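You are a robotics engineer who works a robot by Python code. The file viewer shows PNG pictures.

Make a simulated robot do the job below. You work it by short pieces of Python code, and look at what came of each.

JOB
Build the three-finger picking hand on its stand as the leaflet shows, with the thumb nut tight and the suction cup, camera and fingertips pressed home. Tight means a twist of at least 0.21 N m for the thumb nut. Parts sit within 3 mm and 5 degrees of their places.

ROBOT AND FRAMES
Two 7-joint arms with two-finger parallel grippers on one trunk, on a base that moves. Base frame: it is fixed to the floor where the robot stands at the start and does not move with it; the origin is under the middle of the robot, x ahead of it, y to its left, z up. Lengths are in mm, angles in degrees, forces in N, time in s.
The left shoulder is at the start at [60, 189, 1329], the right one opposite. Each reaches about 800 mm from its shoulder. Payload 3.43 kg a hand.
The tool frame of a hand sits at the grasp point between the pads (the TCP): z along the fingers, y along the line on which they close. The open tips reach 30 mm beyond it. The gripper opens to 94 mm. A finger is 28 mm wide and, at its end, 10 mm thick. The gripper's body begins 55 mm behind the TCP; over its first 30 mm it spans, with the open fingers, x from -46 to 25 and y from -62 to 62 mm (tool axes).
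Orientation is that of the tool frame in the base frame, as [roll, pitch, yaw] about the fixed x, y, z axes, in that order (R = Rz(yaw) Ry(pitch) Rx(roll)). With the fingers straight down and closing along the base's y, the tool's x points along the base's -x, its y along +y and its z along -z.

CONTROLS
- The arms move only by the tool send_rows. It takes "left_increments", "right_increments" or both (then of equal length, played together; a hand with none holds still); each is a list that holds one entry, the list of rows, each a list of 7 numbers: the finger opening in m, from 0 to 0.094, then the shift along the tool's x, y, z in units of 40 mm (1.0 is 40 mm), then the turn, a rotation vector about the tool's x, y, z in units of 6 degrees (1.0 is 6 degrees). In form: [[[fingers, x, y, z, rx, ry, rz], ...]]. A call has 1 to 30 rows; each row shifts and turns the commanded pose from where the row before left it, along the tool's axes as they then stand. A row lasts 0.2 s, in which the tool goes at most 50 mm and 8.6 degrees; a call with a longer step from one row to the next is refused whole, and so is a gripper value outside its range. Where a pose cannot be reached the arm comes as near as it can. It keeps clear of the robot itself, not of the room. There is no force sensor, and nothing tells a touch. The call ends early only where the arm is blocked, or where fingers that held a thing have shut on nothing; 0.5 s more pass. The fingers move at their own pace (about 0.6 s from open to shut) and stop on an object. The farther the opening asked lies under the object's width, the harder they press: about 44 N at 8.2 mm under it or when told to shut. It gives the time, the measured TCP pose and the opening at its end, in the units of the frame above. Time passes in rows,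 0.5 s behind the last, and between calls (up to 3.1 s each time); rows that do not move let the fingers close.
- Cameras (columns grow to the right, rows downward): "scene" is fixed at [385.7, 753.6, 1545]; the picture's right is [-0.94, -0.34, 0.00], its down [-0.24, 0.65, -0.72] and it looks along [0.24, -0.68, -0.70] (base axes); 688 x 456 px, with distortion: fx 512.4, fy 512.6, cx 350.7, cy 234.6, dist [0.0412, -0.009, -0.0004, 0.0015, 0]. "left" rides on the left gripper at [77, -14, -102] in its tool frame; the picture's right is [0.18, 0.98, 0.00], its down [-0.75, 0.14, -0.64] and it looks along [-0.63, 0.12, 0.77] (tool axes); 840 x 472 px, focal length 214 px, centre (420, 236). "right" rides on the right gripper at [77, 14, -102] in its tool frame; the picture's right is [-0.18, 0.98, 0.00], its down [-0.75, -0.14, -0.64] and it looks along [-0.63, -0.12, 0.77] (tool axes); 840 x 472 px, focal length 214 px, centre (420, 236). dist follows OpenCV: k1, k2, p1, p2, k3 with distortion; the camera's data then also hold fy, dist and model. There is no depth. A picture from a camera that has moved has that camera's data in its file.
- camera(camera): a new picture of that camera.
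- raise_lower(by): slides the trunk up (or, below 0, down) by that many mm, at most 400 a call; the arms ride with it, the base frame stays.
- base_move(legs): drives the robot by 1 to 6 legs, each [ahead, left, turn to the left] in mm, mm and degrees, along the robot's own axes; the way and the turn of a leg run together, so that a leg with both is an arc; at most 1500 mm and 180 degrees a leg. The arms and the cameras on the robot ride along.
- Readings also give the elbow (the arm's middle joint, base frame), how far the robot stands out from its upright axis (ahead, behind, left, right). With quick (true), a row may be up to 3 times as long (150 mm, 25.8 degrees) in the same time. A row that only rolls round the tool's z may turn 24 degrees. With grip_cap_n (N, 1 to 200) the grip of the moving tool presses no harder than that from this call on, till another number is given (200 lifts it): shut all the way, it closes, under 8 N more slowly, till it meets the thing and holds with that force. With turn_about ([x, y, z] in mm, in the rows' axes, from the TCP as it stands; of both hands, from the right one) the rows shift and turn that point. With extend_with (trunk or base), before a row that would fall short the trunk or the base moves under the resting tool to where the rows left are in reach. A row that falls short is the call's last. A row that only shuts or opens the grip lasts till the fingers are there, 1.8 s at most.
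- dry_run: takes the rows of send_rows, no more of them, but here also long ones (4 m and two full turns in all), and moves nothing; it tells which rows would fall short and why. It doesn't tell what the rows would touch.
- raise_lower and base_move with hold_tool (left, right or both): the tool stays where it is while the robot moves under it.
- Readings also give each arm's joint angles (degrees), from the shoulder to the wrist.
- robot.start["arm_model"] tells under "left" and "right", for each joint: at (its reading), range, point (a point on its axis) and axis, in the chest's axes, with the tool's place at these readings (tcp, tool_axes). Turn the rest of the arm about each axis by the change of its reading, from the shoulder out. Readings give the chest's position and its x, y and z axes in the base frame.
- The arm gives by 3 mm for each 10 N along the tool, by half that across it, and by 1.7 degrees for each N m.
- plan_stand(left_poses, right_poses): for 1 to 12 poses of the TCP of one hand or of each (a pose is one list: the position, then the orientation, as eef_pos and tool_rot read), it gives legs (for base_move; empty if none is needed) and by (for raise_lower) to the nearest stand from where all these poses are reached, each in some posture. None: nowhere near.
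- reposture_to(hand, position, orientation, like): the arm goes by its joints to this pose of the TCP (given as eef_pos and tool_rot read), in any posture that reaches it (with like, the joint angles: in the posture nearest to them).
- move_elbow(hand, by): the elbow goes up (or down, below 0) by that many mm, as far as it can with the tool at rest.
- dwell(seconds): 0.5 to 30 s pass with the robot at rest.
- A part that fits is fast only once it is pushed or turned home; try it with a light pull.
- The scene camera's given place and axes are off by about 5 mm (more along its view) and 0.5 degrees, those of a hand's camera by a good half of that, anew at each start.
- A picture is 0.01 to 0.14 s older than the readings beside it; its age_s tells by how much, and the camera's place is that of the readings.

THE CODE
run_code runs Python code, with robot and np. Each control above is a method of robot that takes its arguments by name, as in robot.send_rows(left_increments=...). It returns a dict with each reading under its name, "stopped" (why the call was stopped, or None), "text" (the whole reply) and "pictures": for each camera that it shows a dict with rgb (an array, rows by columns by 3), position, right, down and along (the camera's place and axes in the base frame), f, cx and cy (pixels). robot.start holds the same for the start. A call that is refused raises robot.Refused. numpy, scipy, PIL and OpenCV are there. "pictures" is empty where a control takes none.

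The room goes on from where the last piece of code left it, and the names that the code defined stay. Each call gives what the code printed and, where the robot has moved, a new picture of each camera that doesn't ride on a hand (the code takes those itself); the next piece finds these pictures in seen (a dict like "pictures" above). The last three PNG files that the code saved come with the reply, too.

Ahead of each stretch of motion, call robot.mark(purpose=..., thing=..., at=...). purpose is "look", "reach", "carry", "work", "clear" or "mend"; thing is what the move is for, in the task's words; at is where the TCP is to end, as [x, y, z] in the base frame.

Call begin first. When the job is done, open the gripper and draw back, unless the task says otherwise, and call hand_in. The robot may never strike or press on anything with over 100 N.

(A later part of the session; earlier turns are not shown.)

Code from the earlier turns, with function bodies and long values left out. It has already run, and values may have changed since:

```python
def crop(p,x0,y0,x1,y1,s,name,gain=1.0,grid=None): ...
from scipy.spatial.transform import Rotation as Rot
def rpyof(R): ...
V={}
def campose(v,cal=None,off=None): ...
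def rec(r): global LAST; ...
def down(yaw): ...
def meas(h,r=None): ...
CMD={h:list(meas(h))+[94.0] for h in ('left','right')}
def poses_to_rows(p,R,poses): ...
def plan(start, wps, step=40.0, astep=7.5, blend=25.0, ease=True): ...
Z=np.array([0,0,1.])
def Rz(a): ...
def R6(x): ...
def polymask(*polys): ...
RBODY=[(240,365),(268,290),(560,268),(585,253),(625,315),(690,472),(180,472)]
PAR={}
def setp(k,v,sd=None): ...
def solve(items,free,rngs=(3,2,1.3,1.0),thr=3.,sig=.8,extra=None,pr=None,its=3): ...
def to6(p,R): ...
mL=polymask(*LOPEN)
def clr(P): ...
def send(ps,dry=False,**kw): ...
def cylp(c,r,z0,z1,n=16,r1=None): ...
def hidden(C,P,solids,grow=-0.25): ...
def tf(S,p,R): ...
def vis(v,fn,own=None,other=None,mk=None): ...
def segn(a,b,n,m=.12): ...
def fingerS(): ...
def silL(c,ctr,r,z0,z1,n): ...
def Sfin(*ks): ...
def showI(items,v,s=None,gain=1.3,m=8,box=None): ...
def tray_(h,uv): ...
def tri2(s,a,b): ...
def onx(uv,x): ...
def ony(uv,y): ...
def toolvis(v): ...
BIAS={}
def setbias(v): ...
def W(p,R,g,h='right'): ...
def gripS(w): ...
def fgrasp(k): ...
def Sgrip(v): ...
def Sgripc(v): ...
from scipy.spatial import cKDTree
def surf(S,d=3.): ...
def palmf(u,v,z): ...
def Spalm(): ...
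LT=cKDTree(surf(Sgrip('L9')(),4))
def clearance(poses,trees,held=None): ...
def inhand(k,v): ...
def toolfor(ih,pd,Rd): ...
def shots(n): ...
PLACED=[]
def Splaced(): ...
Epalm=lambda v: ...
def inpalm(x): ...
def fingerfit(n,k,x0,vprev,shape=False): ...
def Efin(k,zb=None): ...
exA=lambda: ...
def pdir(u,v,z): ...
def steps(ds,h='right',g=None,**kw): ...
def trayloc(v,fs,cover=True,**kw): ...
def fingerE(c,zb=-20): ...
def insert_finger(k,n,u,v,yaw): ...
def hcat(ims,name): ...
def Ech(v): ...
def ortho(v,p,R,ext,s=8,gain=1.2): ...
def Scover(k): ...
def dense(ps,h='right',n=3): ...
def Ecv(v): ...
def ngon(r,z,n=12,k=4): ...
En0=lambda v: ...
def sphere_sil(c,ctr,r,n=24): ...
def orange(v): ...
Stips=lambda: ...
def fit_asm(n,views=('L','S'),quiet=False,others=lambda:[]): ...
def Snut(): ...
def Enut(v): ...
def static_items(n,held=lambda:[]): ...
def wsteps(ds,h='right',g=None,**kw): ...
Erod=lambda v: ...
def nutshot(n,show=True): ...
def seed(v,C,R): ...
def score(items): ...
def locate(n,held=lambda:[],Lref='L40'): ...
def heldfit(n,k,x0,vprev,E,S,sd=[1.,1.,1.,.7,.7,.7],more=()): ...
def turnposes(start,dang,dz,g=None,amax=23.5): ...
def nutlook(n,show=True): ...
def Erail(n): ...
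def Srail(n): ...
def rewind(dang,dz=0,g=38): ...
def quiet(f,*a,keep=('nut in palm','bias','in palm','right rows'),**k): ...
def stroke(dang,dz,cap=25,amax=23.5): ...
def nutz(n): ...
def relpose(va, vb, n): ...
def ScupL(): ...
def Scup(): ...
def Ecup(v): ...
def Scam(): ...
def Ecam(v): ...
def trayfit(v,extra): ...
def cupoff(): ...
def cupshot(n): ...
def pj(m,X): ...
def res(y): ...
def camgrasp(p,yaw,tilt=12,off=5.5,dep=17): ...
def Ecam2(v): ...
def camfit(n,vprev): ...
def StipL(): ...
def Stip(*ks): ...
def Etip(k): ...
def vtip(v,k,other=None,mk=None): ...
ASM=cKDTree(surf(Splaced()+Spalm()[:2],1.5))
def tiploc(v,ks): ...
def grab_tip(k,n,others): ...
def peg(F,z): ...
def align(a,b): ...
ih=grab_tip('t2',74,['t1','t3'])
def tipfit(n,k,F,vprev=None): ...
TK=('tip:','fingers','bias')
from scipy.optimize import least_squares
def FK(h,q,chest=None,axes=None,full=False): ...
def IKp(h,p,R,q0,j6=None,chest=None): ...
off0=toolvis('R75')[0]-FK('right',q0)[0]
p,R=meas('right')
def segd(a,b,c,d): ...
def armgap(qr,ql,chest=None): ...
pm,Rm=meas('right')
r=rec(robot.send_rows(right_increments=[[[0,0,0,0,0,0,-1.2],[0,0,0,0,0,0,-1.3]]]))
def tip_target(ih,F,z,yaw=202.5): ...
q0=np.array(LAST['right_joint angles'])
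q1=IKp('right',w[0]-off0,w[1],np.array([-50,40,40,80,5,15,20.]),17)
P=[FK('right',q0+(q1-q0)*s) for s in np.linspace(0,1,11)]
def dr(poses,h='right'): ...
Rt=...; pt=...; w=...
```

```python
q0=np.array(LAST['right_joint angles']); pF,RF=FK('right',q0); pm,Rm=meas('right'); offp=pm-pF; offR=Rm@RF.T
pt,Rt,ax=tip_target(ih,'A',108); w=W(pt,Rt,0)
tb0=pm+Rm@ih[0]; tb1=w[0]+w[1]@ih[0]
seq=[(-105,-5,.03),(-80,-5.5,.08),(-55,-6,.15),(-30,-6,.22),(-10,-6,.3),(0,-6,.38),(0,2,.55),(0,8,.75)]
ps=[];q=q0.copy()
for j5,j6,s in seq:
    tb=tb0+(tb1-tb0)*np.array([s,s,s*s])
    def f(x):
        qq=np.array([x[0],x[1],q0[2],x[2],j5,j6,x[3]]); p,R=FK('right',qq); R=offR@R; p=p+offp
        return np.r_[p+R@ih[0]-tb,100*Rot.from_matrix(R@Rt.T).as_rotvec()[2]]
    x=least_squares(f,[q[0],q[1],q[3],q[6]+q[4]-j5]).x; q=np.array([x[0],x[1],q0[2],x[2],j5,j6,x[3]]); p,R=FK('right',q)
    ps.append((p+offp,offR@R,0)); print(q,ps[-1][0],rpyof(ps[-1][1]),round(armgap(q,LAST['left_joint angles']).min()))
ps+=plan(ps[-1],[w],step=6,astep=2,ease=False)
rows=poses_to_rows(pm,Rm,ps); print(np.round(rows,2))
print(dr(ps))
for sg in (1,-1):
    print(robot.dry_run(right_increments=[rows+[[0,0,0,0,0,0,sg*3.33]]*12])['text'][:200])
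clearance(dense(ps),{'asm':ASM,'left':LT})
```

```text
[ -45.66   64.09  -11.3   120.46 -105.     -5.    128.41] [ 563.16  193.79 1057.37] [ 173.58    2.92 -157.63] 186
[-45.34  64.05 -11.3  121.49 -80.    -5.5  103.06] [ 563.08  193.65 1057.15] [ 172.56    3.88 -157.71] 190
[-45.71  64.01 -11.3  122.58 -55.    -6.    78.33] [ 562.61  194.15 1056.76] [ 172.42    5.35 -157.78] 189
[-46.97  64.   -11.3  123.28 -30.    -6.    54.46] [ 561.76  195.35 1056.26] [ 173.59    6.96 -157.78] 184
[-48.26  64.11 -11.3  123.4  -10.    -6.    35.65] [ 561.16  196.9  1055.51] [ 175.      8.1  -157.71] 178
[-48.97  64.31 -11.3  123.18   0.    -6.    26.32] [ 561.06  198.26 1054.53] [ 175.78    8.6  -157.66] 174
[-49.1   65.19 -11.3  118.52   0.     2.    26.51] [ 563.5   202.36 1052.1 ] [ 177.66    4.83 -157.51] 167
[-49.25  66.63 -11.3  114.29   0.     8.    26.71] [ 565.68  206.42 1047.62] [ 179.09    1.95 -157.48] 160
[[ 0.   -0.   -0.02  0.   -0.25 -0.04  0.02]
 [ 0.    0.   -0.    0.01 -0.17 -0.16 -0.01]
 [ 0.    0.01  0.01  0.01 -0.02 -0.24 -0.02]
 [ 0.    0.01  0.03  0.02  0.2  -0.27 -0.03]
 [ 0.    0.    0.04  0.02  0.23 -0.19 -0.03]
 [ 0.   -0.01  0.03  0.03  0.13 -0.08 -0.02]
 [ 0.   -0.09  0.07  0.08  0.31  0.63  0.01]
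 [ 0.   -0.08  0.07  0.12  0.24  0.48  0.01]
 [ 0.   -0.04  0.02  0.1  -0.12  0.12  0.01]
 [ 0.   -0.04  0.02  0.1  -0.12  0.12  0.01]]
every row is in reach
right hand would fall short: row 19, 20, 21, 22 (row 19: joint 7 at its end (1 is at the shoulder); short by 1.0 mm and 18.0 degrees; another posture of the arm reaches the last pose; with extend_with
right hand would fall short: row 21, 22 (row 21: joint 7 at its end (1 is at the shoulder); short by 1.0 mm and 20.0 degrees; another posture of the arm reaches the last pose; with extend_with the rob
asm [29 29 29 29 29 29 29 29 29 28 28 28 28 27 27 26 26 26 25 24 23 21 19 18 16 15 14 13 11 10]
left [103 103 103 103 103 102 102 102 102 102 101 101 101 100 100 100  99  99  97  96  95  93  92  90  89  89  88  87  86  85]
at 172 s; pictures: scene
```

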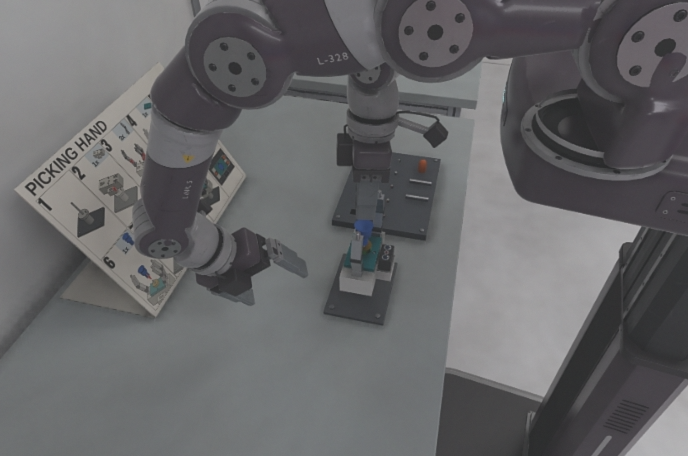

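```python
seq=[(-114,-4.8,.02),(-98,-5.3,.04),(-82,-5.8,.08),(-66,-6.2,.12),(-50,-6.5,.16),(-34,-6.5,.21),(-19,-6.5,.26),(-7,-6.5,.31),(0,-6,.38),(0,2,.55),(0,8,.75)]
pt,Rt,ax=tip_target(ih,'A',106); w=W(pt,Rt,0); tb1=w[0]+w[1]@ih[0]
ps=[];q=q0.copy()
for j5,j6,s in seq:
    tb=tb0+(tb1-tb0)*np.array([s,s,s*s])
    x=least_squares(f,[q[0],q[1],q[3],q[6]+q[4]-j5]).x; q=np.array([x[0],x[1],q0[2],x[2],j5,j6,x[3]]); p,R=FK('right',q)
    ps.append((p+offp,offR@R,0))
ps+=plan(ps[-1],[w],step=6,astep=2,ease=False)
print(np.round([p[0] for p in ps],1).T)
robot.mark(purpose='mend',thing='fingertip',at=[float(a) for a in w[0]])
r=send({'right':ps}); print(r['text'])
```

```text
[[ 563.1  563.2  563.2  563.   562.5  561.9  561.4  561.   561.1  563.5  565.7  566.8  567.9]
 [ 194.   193.6  193.6  193.7  194.1  195.   196.   197.   198.3  202.4  206.5  207.9  209.3]
 [1057.4 1057.3 1057.1 1056.9 1056.6 1056.2 1055.7 1055.2 1054.2 1051.5 1046.5 1042.2 1037.8]]
right rows 13 t 176.4 pos [ 566.1  209.4 1037.3] rot [177.3, 1.2, -157.4] w 16.6 | meas-cmd [-1.81  0.14 -0.51] [ 0.57 -0.45  0.12] stopped None chest [252.3, 102.9, 1399.0]
t: 176.4
left_eef_pos: [683.6, 308.6, 948.1]
left_tool_rot: [146.8, -11.8, -55.5]
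left_gripper_width: 94.2
left_joint angles: [14.0, 91.1, 2.2, 62.7, 25.3, 55.5, 86.7]
left_elbow: [616.8, 365.9, 1353.8]
right_eef_pos: [566.1, 209.4, 1037.3]
right_tool_rot: [177.3, 1.2, -157.4]
right_gripper_width: 16.6
right_joint angles: [-48.2, 69.6, -10.3, 111.3, 14.3, 7.2, 11.5]
right_elbow: [512.4, 136.1, 1504.2]
right joints allow a turn about the tool's z of: [160.0, -180.0]
trunk travel left (down, up): [-961.0, 29.0]
robot x, y, heading: [251.1, 100.2, 0.1]
stands out: [565.0, 251.0, 360.0, 280.0]
chest position: [252.3, 102.9, 1399.0]
chest axes: [[1.0, -0.0001, -0.002], [0.0001, 1.0, -0.0014], [0.002, 0.0014, 1.0]]
at 176 s; pictures: scene
```

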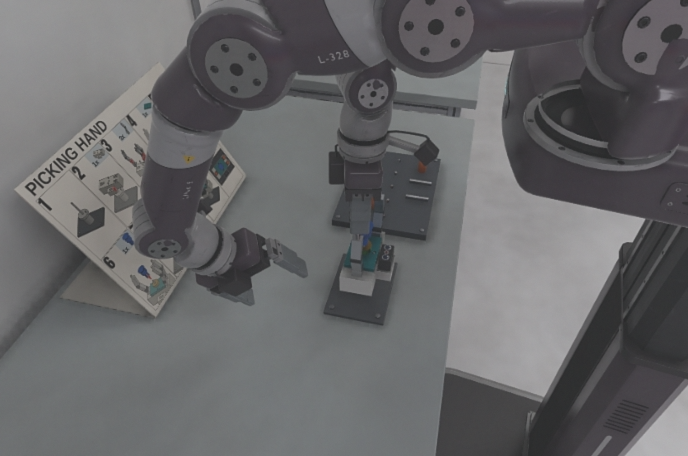

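```python
h,off,ax=quiet(tipfit,76,'t2','A',keep=TK)
```

```text
tip: height on finger 105.58 off peg (u,v) [-0.95 -0.17] lean to finger [-0.91  1.2 ] in hand [-0.78  0.5  34.68]
fingers A[ 0.26  0.18 -2.54] B[0.15 0.22 2.84] C[0.22 0.08 2.37]
bias [-0.24 -0.93  1.2 ] [ 0.58 -0.46 -0.02]
at 176 s; pictures: a.png
```

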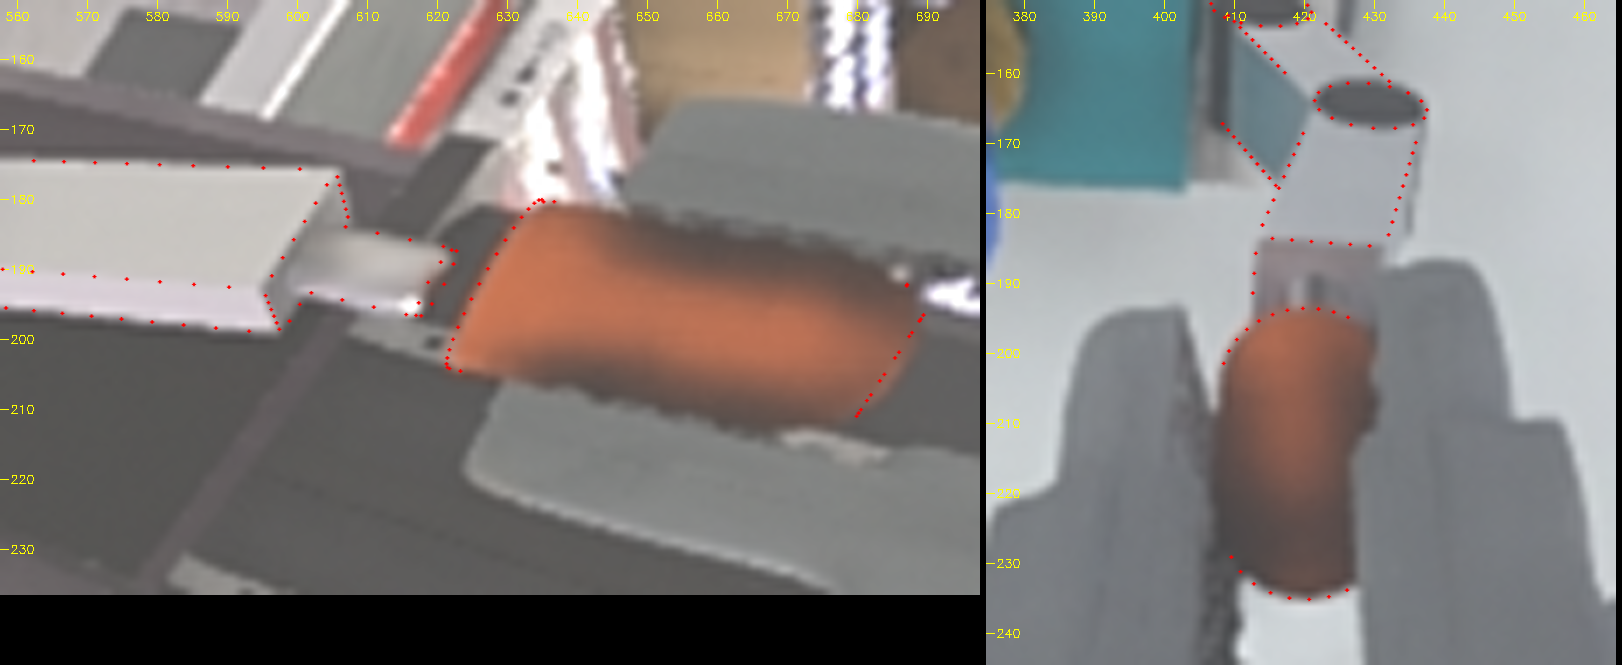

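```python
def tipgo(k,F,n,hs,rot=True):
    # from the fit of view n: bring the tip's bottom onto the peg's axis at heights hs
    x=PAR[k]; c=V[f'R{n}']['cmd']['right']; pv,Rv=toolvis(f'R{n}'); ax=peg(F,0)[1]
    a=R6(x)[:,2]*.5+.5*(Rv@ih[1][:,2]); Q=align(a/np.linalg.norm(a),ax) if rot else np.eye(3)
    ps=[(c[0]+(peg(F,z)[0]-Q@(x[:3]-pv))-pv,Q@c[1],0) for z in hs]
    return ps
ps=tipgo('t2','A',76,(104,102.5,100.5,98.5,97))
print(np.round([p[0] for p in ps],1),rpyof(ps[0][1]),CMD['right'][0],rpyof(CMD['right'][1]))
robot.mark(purpose='carry',thing='fingertip',at=[float(a) for a in ps[-1][0]])
r=send({'right':ps}); print(r['right_joint angles'])
h,off,ax=quiet(tipfit,77,'t2','A',keep=TK)
```

```text
[[ 568.1  210.8 1036.3]
 [ 568.1  210.8 1034.8]
 [ 568.1  210.9 1032.8]
 [ 568.1  211.  1030.8]
 [ 568.   211.1 1029.3]] [ 178.12   -0.52 -157.47] [ 567.91  209.26 1037.81] [ 177.65    0.56 -157.51]
right rows 5 t 177.7 pos [ 566.3  210.  1030. ] rot [178.0, 0.0, -157.5] w 16.6 | meas-cmd [-1.74 -1.07  0.68] [ 0.31 -0.44 -0.03] stopped None chest [252.4, 103.0, 1399.0]
[-48.4, 71.4, -10.4, 109.0, 11.2, 9.3, 14.8]
tip: height on finger 97.17 off peg (u,v) [0.42 0.37] lean to finger [ 0.46 -0.17] in hand [-0.82  0.28 34.98]
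fingers A[ 0.24 -0.04 -2.85] B[0.16 0.15 2.78] C[0.26 0.12 2.27]
bias [-1.11 -1.01  1.72] [ 0.39 -0.45 -0.07]
at 178 s; pictures: scene, a.png
```

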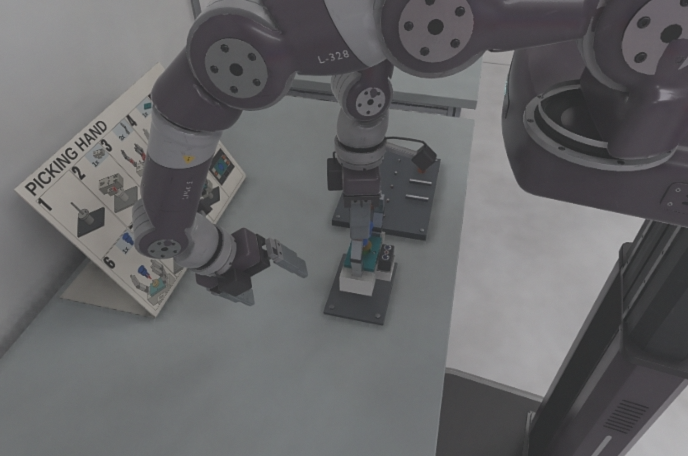

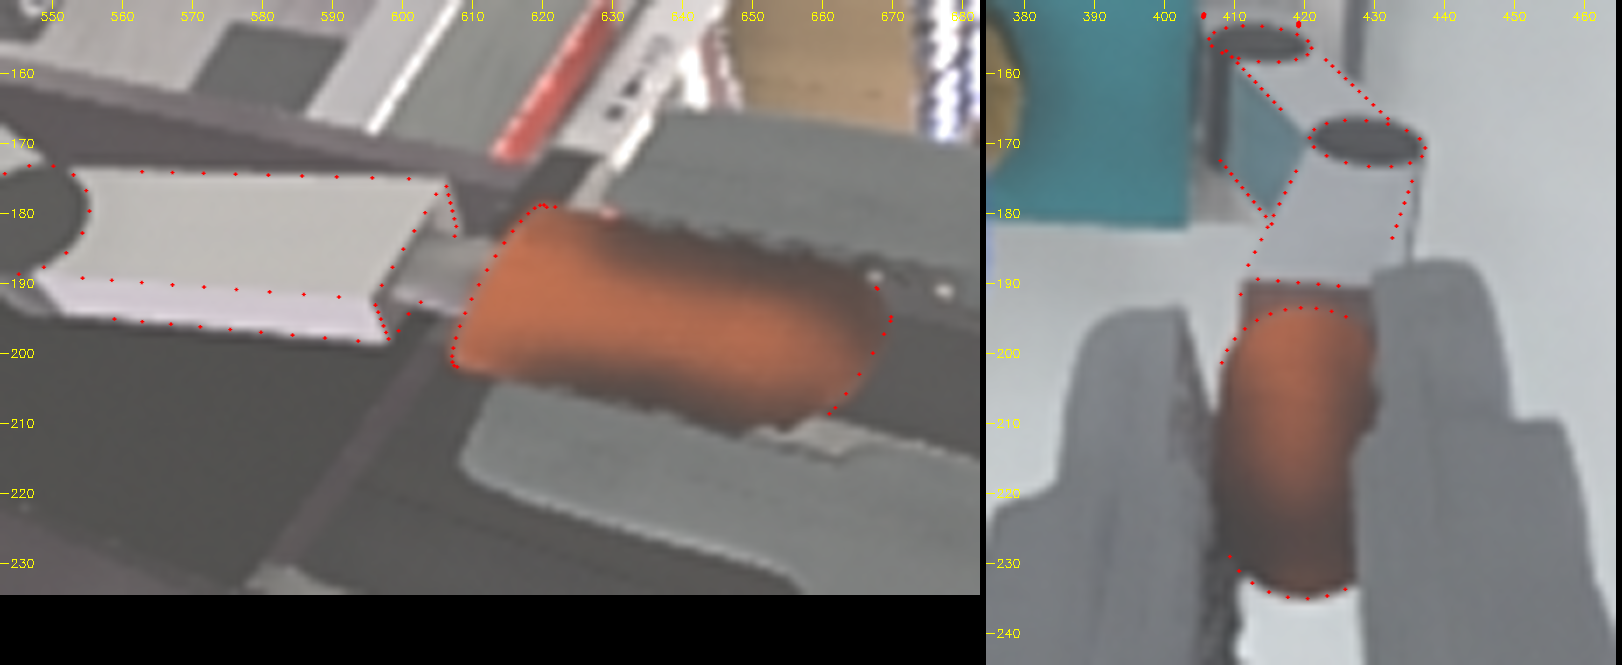

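```python
def press_tip(h,off,ax,over=8.):
    d=h-89.3; c=-off*.5
    ds=[c-ax*d*s for s in (.35,.7,1)]+[c-ax*d-Z*over*s for s in (.35,.7,1,1)]
    robot.mark(purpose='work',thing='fingertip',at=[float(a) for a in CMD['right'][0]-ax*d])
    r=wsteps(ds); print(r['right_joint angles'])
press_tip(h,off,ax)
h,off,ax=quiet(tipfit,78,'t2','A',keep=TK)
```

```text
right rows 7 t 179.2 pos [ 566.9  210.3 1022.3] rot [178.3, 0.1, -157.5] w 16.6 | meas-cmd [-1.31 -0.98  8.86] [ 0.08 -0.64 -0.03] stopped None chest [250.6, 101.5, 1397.9]
[-48.4, 73.0, -10.2, 107.1, 10.1, 9.4, 15.9]
tip: height on finger 89.43 off peg (u,v) [0.34 0.02] lean to finger [1.03 0.57] in hand [-0.63  0.42 34.47]
fingers A[ 0.17  0.53 -2.95] B[0.12 0.16 2.85] C[0.19 0.18 2.38]
bias [-0.07 -0.17  9.29] [ 0.21 -0.56 -0.11]
at 179 s; pictures: scene, a.png
```

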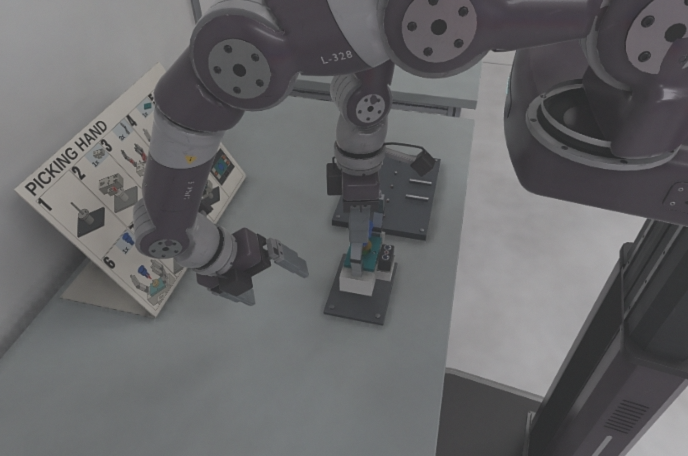

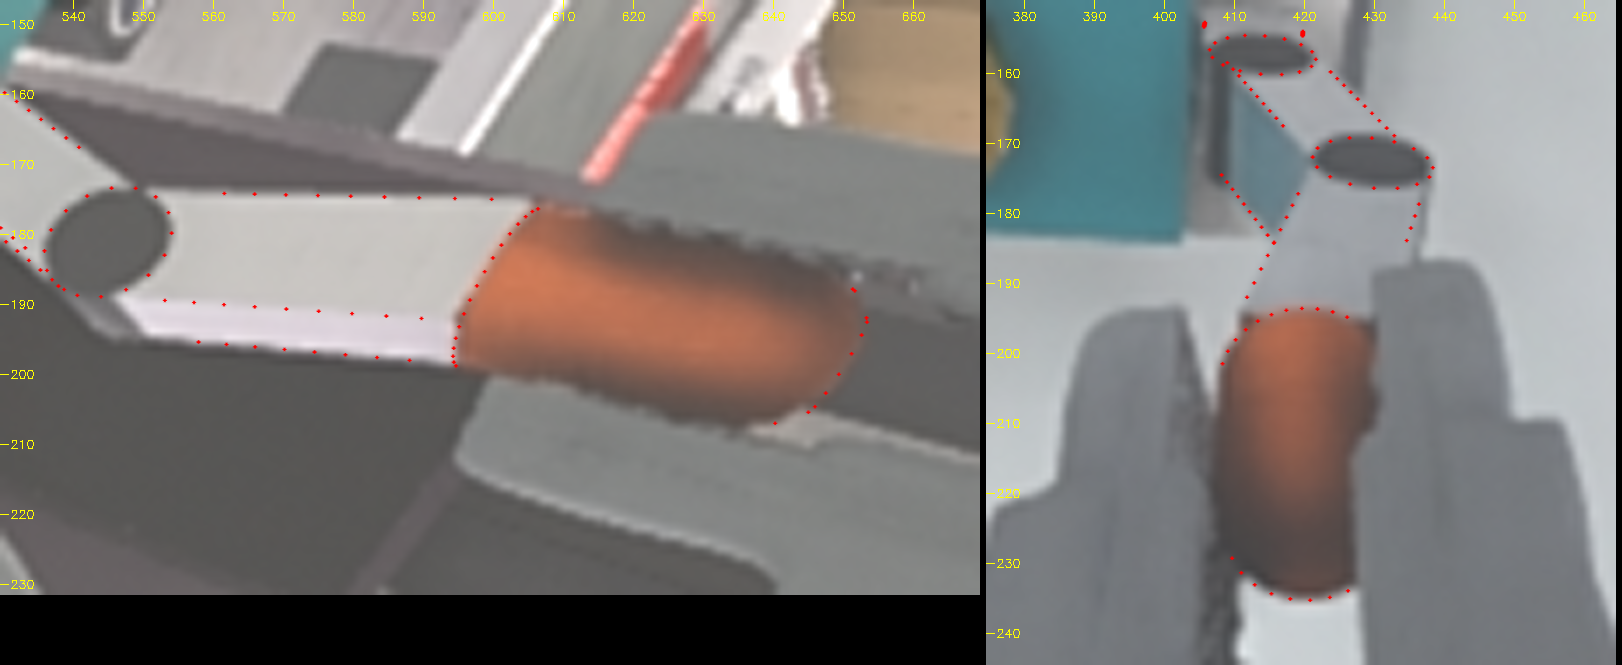

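```python
def pull_tip(base,pull=1.3):
    d=BIAS['right'][0][2]-base
    robot.mark(purpose='work',thing='fingertip',at=[float(a) for a in CMD['right'][0]+Z*(d+pull)])
    wsteps([Z*d*.5,Z*d*.9,Z*(d+pull*.4),Z*(d+pull)])
pull_tip(1.6)
h,off,ax=quiet(tipfit,79,'t2','A',keep=TK)
```

```text
right rows 4 t 180.3 pos [ 567.   209.5 1021.6] rot [178.3, 0.1, -157.5] w 16.6 | meas-cmd [-1.21 -1.78 -0.83] [ 0.08 -0.64 -0.03] stopped None chest [252.8, 102.2, 1397.6]
tip: height on finger 89.51 off peg (u,v) [ 0.34 -0.05] lean to finger [1.91 0.51] in hand [-0.62  0.37 34.41]
fingers A[ 0.27  0.42 -3.68] B[0.14 0.22 2.75] C[0.19 0.15 2.31]
bias [ 0.04 -1.64  0.47] [ 0.34 -0.6  -0.02]
at 180 s; pictures: scene, a.png
```

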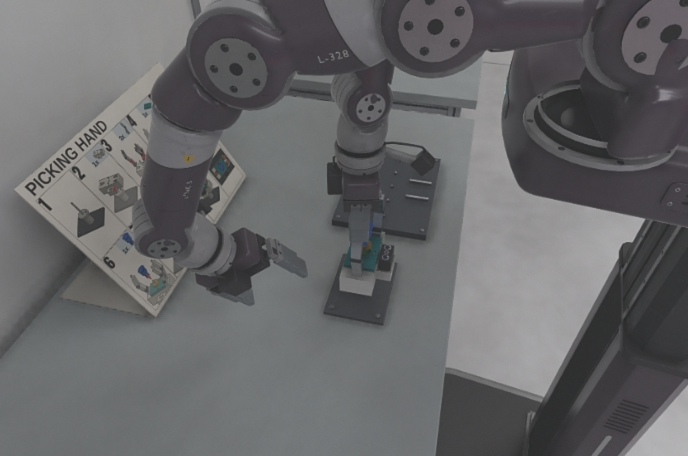

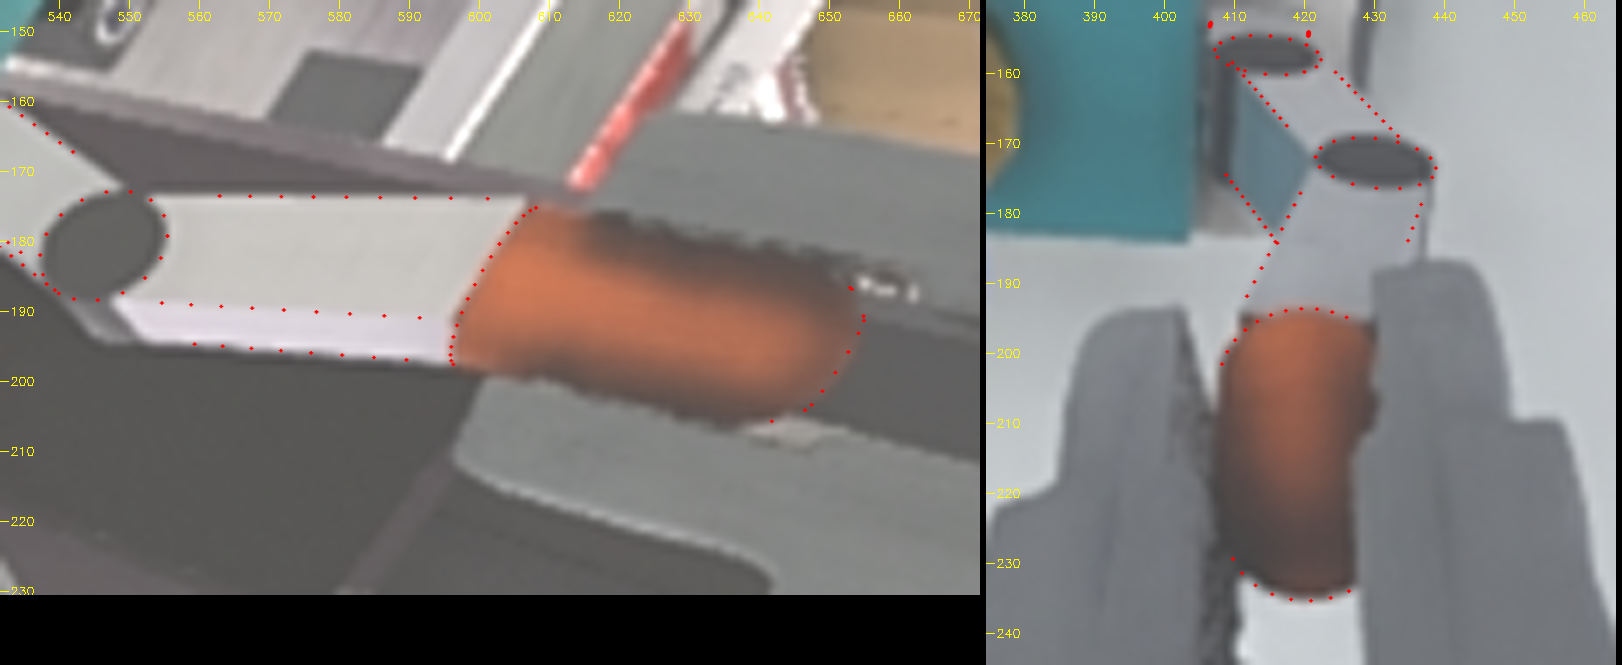

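```python
import os
print(PAR['fz'],PAR['fk'],PAR['ch'])
from PIL import Image
def cr(v,b,s,g=1.):
    crop(V[v],*b,s,'tmp_.png',g); im=Image.open('tmp_.png').convert('RGB').copy(); os.remove('tmp_.png'); return im
def grid(ims,nc,name):
    w=max(i.width for i in ims); h=max(i.height for i in ims); G=Image.new('RGB',(w*nc,h*((len(ims)+nc-1)//nc)))
    for i,m in enumerate(ims): G.paste(m,(w*(i%nc),h*(i//nc)))
    G.save(name)
grid([cr(v,(490,135,640,210),6) for v in ('L27','L33','L51','L76','L78','L79')],2,'a.png')
grid([cr(v,(540,0,750,105),4) for v in ('L27','L33','L51','L79')],2,'b.png')
```

```text
[-17.97] [ 1.7  18.46 16.27 50.93] [  4.62   0.15  19.01   2.94  -0.01 -18.92   3.  ]
at 180 s; pictures: a.png, b.png
```

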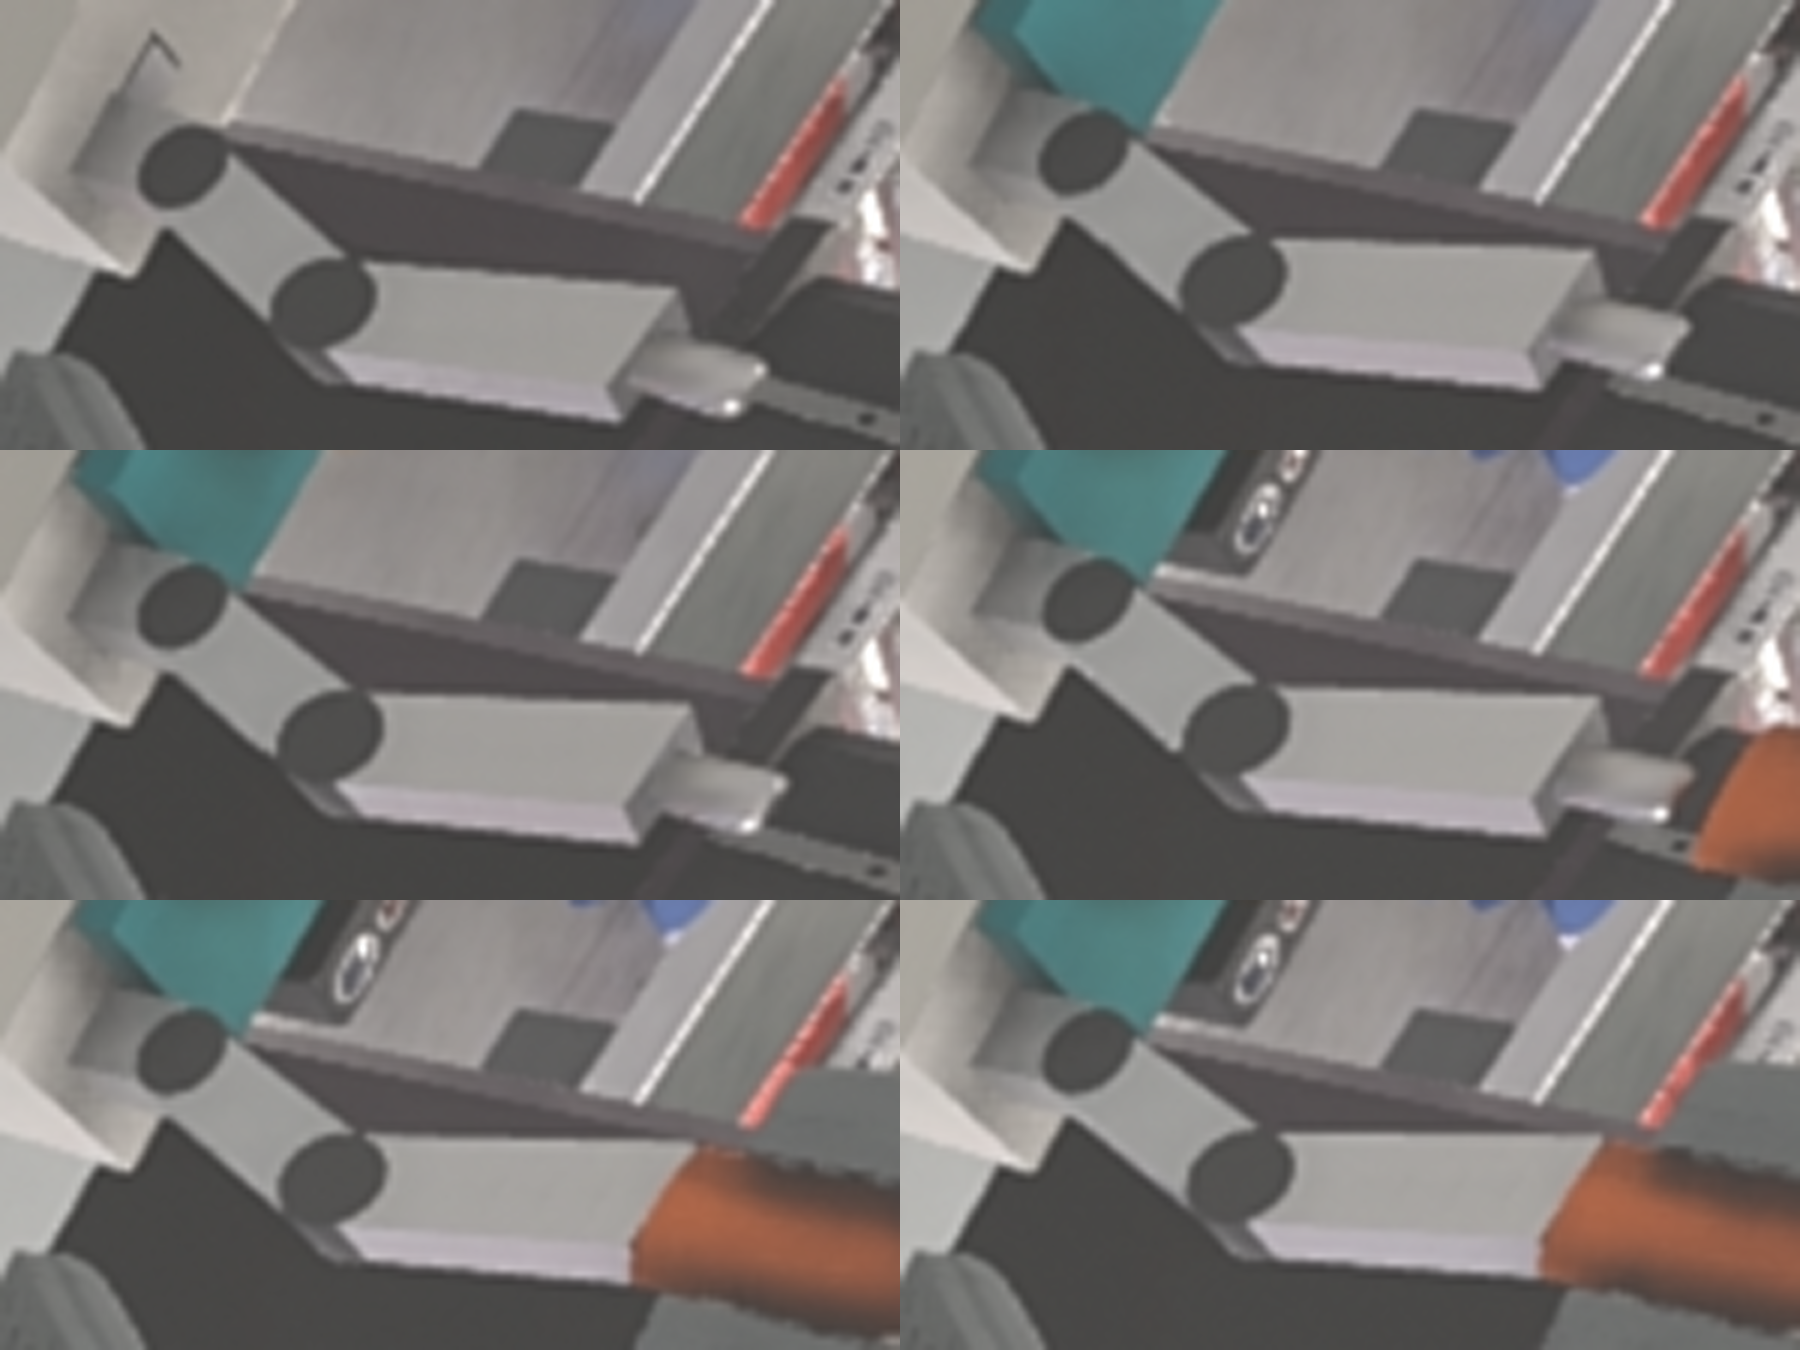

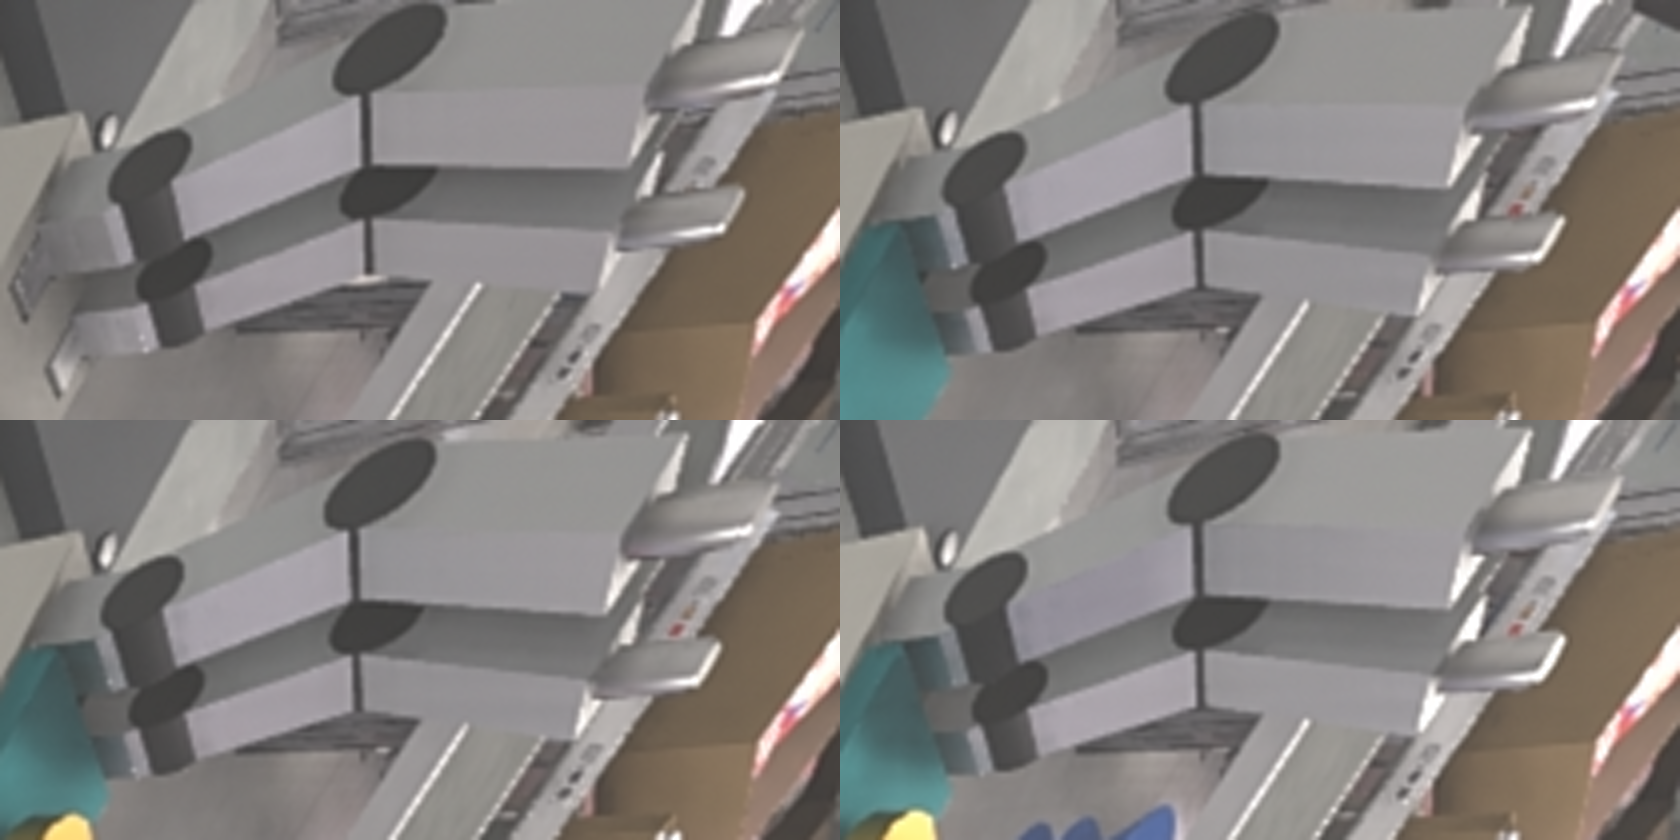

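```python
APEG=np.array([np.sin(np.radians(2.55)),0,np.cos(np.radians(2.55))])
def peg(F,z):
    x=PAR[F]; R=R6(x); return x[:3]+R@(np.array([PAR['fs'][4],0,95.])+(z-95.)*APEG),R@APEG
def IK3(p,R,j3,cz,q0=(-30,70,0,105,0,0,20)):
    ch=[252,102,cz]
    def f(x):
        a,b=FK('right',np.insert(x,2,j3),ch); return np.r_[a-p,10*np.degrees(Rot.from_matrix(b@R.T).as_rotvec()),.02*x[3]]
    s=least_squares(f,np.delete(np.array(q0,float),2)); return np.insert(s.x,2,j3),round(s.cost,1)
T={'t1':PAR['t1'][:3]+Z*35.5,'t3':PAR['t3'][:3]+Z*35.5,'Ch':peg('C',140)[0],'Cp':peg('C',116)[0],'Bh':peg('B',140)[0],'Bp':peg('B',116)[0]}
for cz in (1398,1330,1280):
    for k,p in T.items():
        print(cz,k,*[IK3(p,down(187.5),j3,cz)[0][[1,2,3,5]] for j3 in (-10,25,55)])
```

```text
1398 t1 [100.68 -10.    96.88  -7.61] [83.72 25.   75.19  3.96] [71.45 55.   49.1   4.4 ]
1398 t3 [101.16 -10.   103.81 -14.97] [ 83.81  25.    82.6  -11.41] [70.37 55.   58.05  3.41]
1398 Ch [ 67.98 -10.   119.36   2.57] [49.76 25.   99.    6.15] [34.   55.   76.96 13.95]
1398 Cp [ 72.27 -10.   116.71   0.94] [54.2  25.   96.22  4.5 ] [38.82 55.   73.81 12.27]
1398 Bh [ 67.38 -10.   125.18  -2.65] [ 48.82  25.   105.07   1.02] [32.22 55.   83.76  8.93]
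1398 Bp [ 71.81 -10.   122.49  -4.39] [ 53.41  25.   102.27  -0.77] [37.2  55.   80.63  7.08]
1330 t1 [ 88.49 -10.   110.52  -9.07] [70.76 25.   89.71  5.52] [56.29 55.   66.36  2.29]
1330 t3 [ 89.13 -10.   117.41 -16.55] [ 71.03  25.    96.95 -12.98] [55.55 55.   74.65  5.19]
1330 Ch [ 55.8  -10.   124.9    9.21] [ 37.27  25.   104.77  12.87] [20.7  55.   83.43 20.78]
1330 Cp [ 60.09 -10.   123.29   6.53] [ 41.65  25.   103.1   10.16] [25.32 55.   81.56 18.03]
1330 Bh [ 54.61 -10.   130.89   4.41] [ 35.71  25.   111.     8.2 ] [18.25 55.   90.34 16.33]
1330 Bp [ 59.14 -10.   129.25   1.52] [ 40.34  25.   109.3    5.27] [23.13 55.   88.46 13.33]
1280 t1 [ 79.51 -10.   118.62  -8.19] [61.33 25.   98.22  4.6 ] [45.68 55.   76.08 -3.19]
1280 t3 [ 80.08 -10.   125.68 -15.76] [ 61.5   25.   105.58 -12.08] [44.81 55.   84.34  4.15]
1280 Ch [ 47.   -10.   127.02  15.89] [ 28.34  25.   106.98  19.6 ] [11.46 55.   85.89 27.56]
1280 Cp [ 51.19 -10.   126.21  12.51] [ 32.58  25.   106.14  16.19] [15.82 55.   84.96 24.13]
1280 Bh [ 45.22 -10.   133.1   11.59] [ 26.19  25.   113.28 -15.45] [ 8.37 55.   92.86 23.68]
1280 Bp [ 49.7  -10.   132.28   7.92] [ 30.71  25.   112.44  11.75] [ 13.04  55.    91.93 -19.95]
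at 180 s; pictures: none, as the robot has not moved
```

```python
PLACED.append(Stip('t2')); ASM=cKDTree(surf(Splaced()+Spalm()[:2],1.5))
TB=np.array([.4,-.6,2.2]); c=CMD['right']; Rv=down(187.5)
g1=PAR['t1'][:3]+Z*35.5-TB
p0=c[0]-Z*1.2+pdir(.8,0,0)
ps=[(p0,c[1],34),(p0,c[1],34)]
ps+=plan(ps[-1],[(p0+Z*46,c[1],34),(np.r_[575,165,1068],down(200),36),(np.r_[606,40,1060],Rv,36),(g1+Z*100,Rv,36)],step=42,blend=14)
print(np.round([p[0] for p in ps]).T); clearance(dense(ps),{'asm':ASM,'left':LT}); print(dr(ps))
rows=poses_to_rows(c[0],c[1],ps)
for sg in (1,-1): print(len(rows),robot.dry_run(right_increments=[rows+[[0.036,0,0,0,0,0,sg*3.33]]*12])['text'][:100])
```

```text
[[ 568.  568.  568.  568.  574.  582.  592.  601.  608.  612.  616.  619.  621.]
 [ 212.  212.  212.  210.  175.  136.   98.   60.   27.    2.  -24.  -43.  -52.]
 [1021. 1021. 1035. 1063. 1068. 1066. 1064. 1061. 1045. 1015.  985.  963.  952.]]
asm [  7   6   6   6   6   6   6   6   6   7  12  19  18  19  21  26  34  36  35  36  34  33  32  36  39  45  53  58  64  70  76  83  90  95 100 105 107 109 111]
left [ 75  75  75  75  75  75  77  79  80  83  87  92  96 101 107 113 121 129 138 148 157 167 178 189 196 204 213 219 225 232 239 245 251 255 259 263 265 267 270]
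every row is in reach
13 every row is in reach
13 every row is in reach
at 180 s; pictures: scene
```

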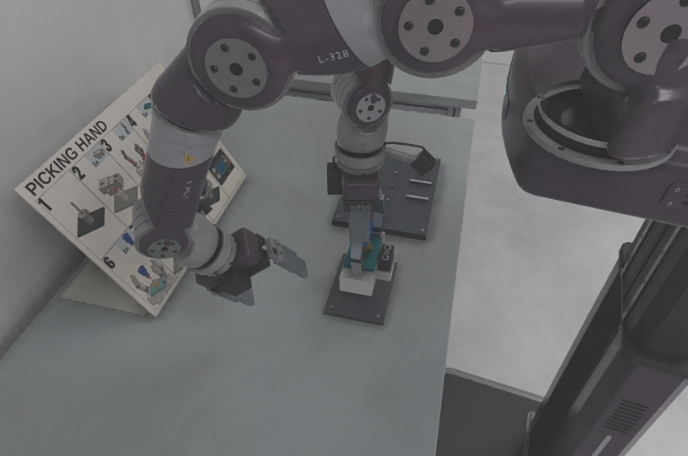

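```python
def chk(h='right',tol=5):
    p,R=meas(h); d=np.linalg.norm(p-CMD[h][0]); print('joints',LAST[h+'_joint angles'])
    if d>tol: raise RuntimeError(f'off by {d}')
ps=[(p0,c[1],34),(p0,c[1],34),(p0+Z*12,c[1],34),(p0+Z*36,c[1],34),(p0+Z*52+[0,-4,0],down(202.5),36)]
ps+=plan(ps[-1],[(np.r_[574,180,1078],down(200),36)],ease=False)
ps+=plan(ps[-1],[(np.r_[606,40,1062],Rv,36),(g1+Z*112+[-1,8,0],Rv,36)],step=42,blend=40,ease=False)+[(g1+Z*100,Rv,36)]
print(np.round([p[0] for p in ps]).T); clearance(dense(ps),{'asm':ASM})
robot.mark(purpose='reach',thing='fingertip',at=[float(a) for a in g1])
r=send({'right':ps}); print(r['text']); chk()
```

```text
[[ 568.  568.  568.  568.  568.  574.  583.  591.  600.  607.  611.  615.  620.  621.]
 [ 212.  212.  212.  212.  208.  180.  142.  104.   66.   34.    7.  -19.  -44.  -52.]
 [1021. 1021. 1033. 1057. 1073. 1078. 1074. 1069. 1064. 1050. 1023.  994.  964.  952.]]
asm [  7   6   6   6   6   6   6   6   6   6   8  14  20  24  28  28  29  31  32  37  44  42  41  41  38  36  36  37  41  48  54  60  67  73  79  86  93 100 106
 108 109 111]
right rows 14 t 183.8 pos [619.  -53.6 951.3] rot [179.8, 0.2, -172.5] w 36.6 | meas-cmd [-1.59 -1.27 -1.13] [ 0.22 -0.17  0.  ] stopped None chest [252.5, 100.8, 1398.1]
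t: 183.8
left_eef_pos: [681.2, 308.7, 949.2]
left_tool_rot: [146.8, -11.8, -55.5]
left_gripper_width: 94.2
left_joint angles: [14.1, 91.0, 2.3, 62.8, 25.3, 55.4, 86.6]
left_elbow: [614.2, 363.9, 1353.4]
right_eef_pos: [619.0, -53.6, 951.3]
right_tool_rot: [179.8, 0.2, -172.5]
right_gripper_width: 36.6
right_joint angles: [-6.0, 77.2, 1.8, 110.4, -1.5, -9.6, -0.1]
right_elbow: [625.6, -53.5, 1429.2]
right joints allow a turn about the tool's z of: [170.0, -170.0]
trunk travel left (down, up): [-971.0, 19.0]
robot x, y, heading: [251.1, 100.2, 0.1]
stands out: [565.0, 251.0, 360.0, 261.0]
chest position: [252.5, 100.8, 1398.1]
chest axes: [[1.0, -0.0001, -0.0023], [0.0001, 1.0, -0.0007], [0.0023, 0.0007, 1.0]]
joints [-6.0, 77.2, 1.8, 110.4, -1.5, -9.6, -0.1]
at 184 s; pictures: scene
```

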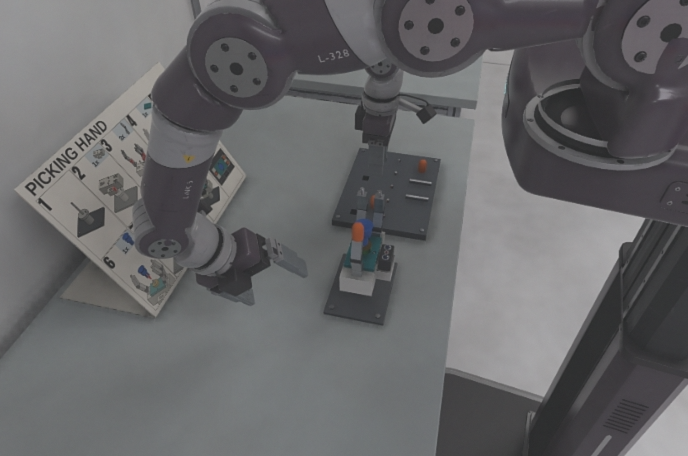

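```python
shots(80); seed('L80',*campose('L79'))
def asmcheck(n,pairs,views=('L','S')):
    I=quiet(fit_asm,n,views,keep=('A ','B ','C ','CV '))
    J=[]
    for k,F in pairs:
        p,ax=peg(F,89.4); setp(k,to6(p,align(Z,ax)),[.5,.5,1.5,1.,1.,.01])
        J+=[vtip(f'{c}{n}',k,lambda k=k:sum([Stip(q)() for q,_ in pairs if q!=k],[]),{'L':mL,'S':None,'R':polymask(RBODY)}[c]) for c in views]
    quiet(solve,J,[k for k,_ in pairs],keep=()) if False else solve(J,[k for k,_ in pairs],rngs=(2,1.3,1.),its=2,pr=[])
    for k,F in pairs:
        p,ax=peg(F,0); d=PAR[k][:3]-p; print('TIP',k,F,'height',round(d@ax,2),'off',Rz(PAR['palm'][3]).T@(d-(d@ax)*ax),'in palm',inpalm(PAR[k])[:3],np.degrees(Rz(PAR['palm'][3]).T@R6(PAR[k])[:,2])[:2])
    return I+J
I=asmcheck(80,[('t2','A')])
a=showI(I,'L80',7,1.2,box=(530,140,670,225))
I2=tiploc('R80',['t1','t3']); pv,Rv_=toolvis('R80'); print('hand - tip',pv-PAR['t1'][:3])
hcat([a,showI(I2,'R80',4,1.4,box=(280,60,500,230))],'a.png')
```

```text
A [48.53  0.12  0.03 -0.31 -2.79 -0.08] peg top [ 52.85   0.66 101.41]
B [ -47.88   14.47    0.08   -0.25    2.61 -180.  ] peg top [-52.5   14.91 101.46]
C [ -47.89  -15.41    0.23    0.01    2.37 -179.89] peg top [-52.95 -15.44 101.58]
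CV [ 0.37  0.22  7.71 -0.18 -0.27 -0.18]
L80:54/0.27 S80:62/0.13
TIP t2 A height 89.56 off [ 0.22 -0.1   0.  ] in palm [53.38  0.49 89.92] [-0.19  0.16]
v:R80 [ 0.26 -1.    0.8   0.01  0.04  0.07] sd [0.28 0.28 0.23 0.06 0.06 0.05]
R80:84/0.14 R80:62/0.09 R80:59/0.11
bias [-0.88 -1.91  0.49] [ 0.25 -0.18  0.01]
hand - tip [ -1.28  -1.31 133.79]
at 184 s; pictures: a.png
```

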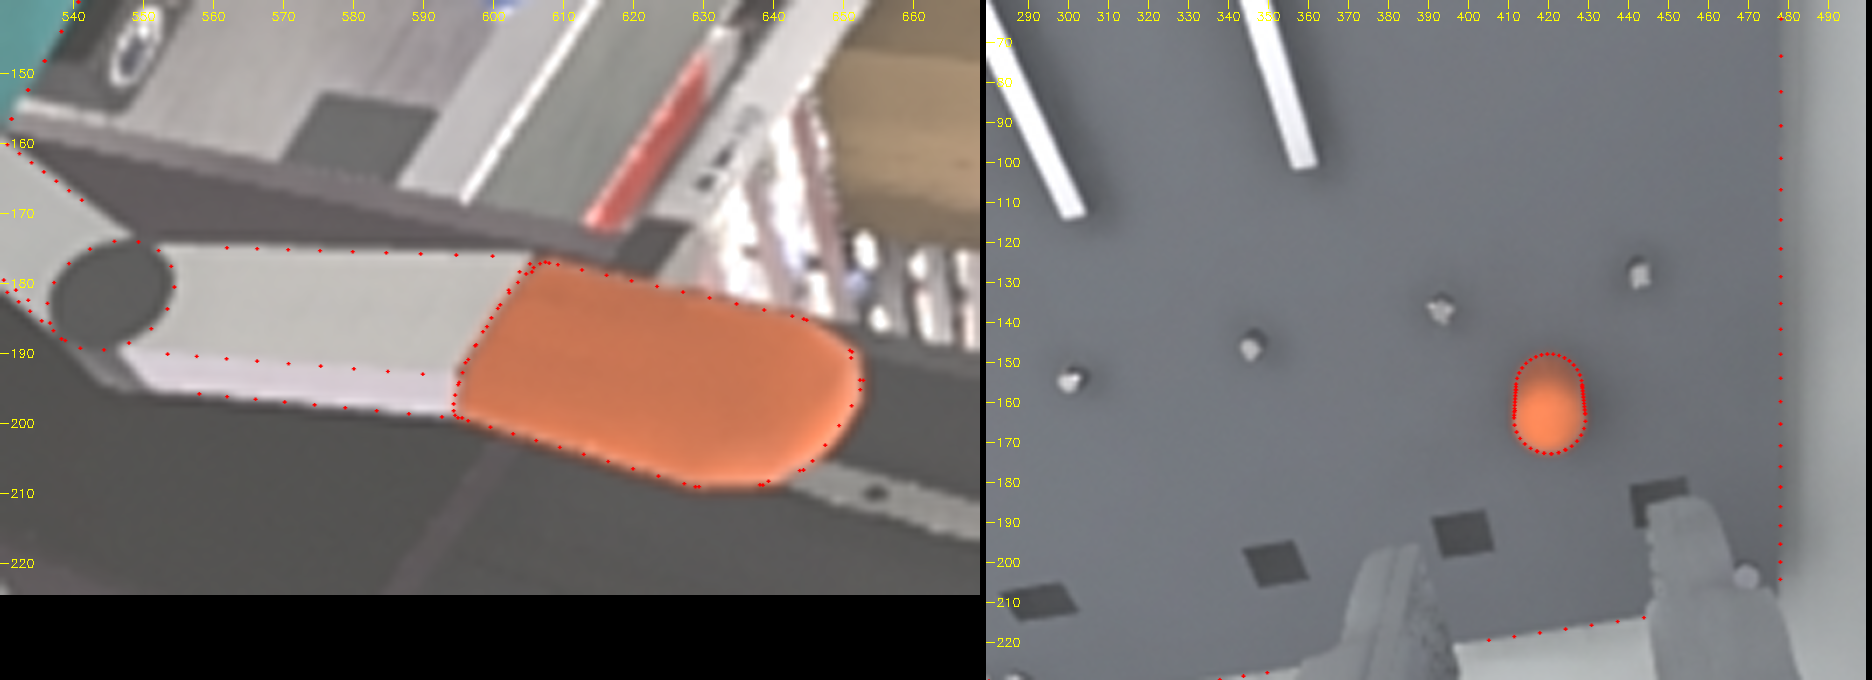

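```python
robot.mark(purpose='reach',thing='fingertip',at=[float(a) for a in g1])
r=rec(robot.raise_lower(by=-96,hold_tool='left')); print(r['stopped'],r['text'])
dz=r['chest position'][2]-1398.1
CMD['right']=[CMD['right'][0]+Z*dz,CMD['right'][1],36]
shots(81); I2=tiploc('R81',['t1','t3']); pv,Rv_=toolvis('R81'); print('hand - tip',pv-PAR['t1'][:3],rpyof(Rv_))
hcat([showI(I2,'R81',4,1.4,box=(300,100,540,280)),crop(V['L81'],400,0,840,260,2,None)],'a.png')
```

```text
None t: 184.2
left_eef_pos: [683.3, 308.9, 949.2]
left_tool_rot: [146.8, -11.8, -55.5]
left_gripper_width: 94.2
left_joint angles: [14.1, 91.0, 2.2, 62.8, 25.3, 55.4, 86.6]
left_elbow: [614.2, 363.9, 1353.4]
left hand out of reach, approached as far as the arm can: row 1
right_eef_pos: [619.3, -53.8, 951.2]
right_tool_rot: [179.8, 0.2, -172.5]
right_gripper_width: 36.6
right_joint angles: [-6.1, 77.2, 1.8, 110.4, -1.3, -9.6, -0.2]
right_elbow: [625.6, -53.5, 1429.2]
trunk travel left (down, up): [-971.0, 19.0]
robot x, y, heading: [251.1, 100.1, 0.1]
stands out: [565.0, 251.0, 360.0, 261.0]
chest position: [252.7, 100.4, 1398.1]
chest axes: [[1.0, -0.0001, -0.0024], [0.0001, 1.0, -0.0005], [0.0024, 0.0005, 1.0]]
v:R81 [ 0.22 -0.99  0.88  0.02  0.03  0.07] sd [0.28 0.28 0.22 0.06 0.06 0.05]
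R81:91/0.13 R81:62/0.11 R81:59/0.12
bias [-0.59 -2.11  0.36] [ 0.23 -0.2   0.  ]
hand - tip [ -0.99  -1.51 133.66] [ 179.8     0.22 -172.5 ]
at 184 s; pictures: scene, a.png
```

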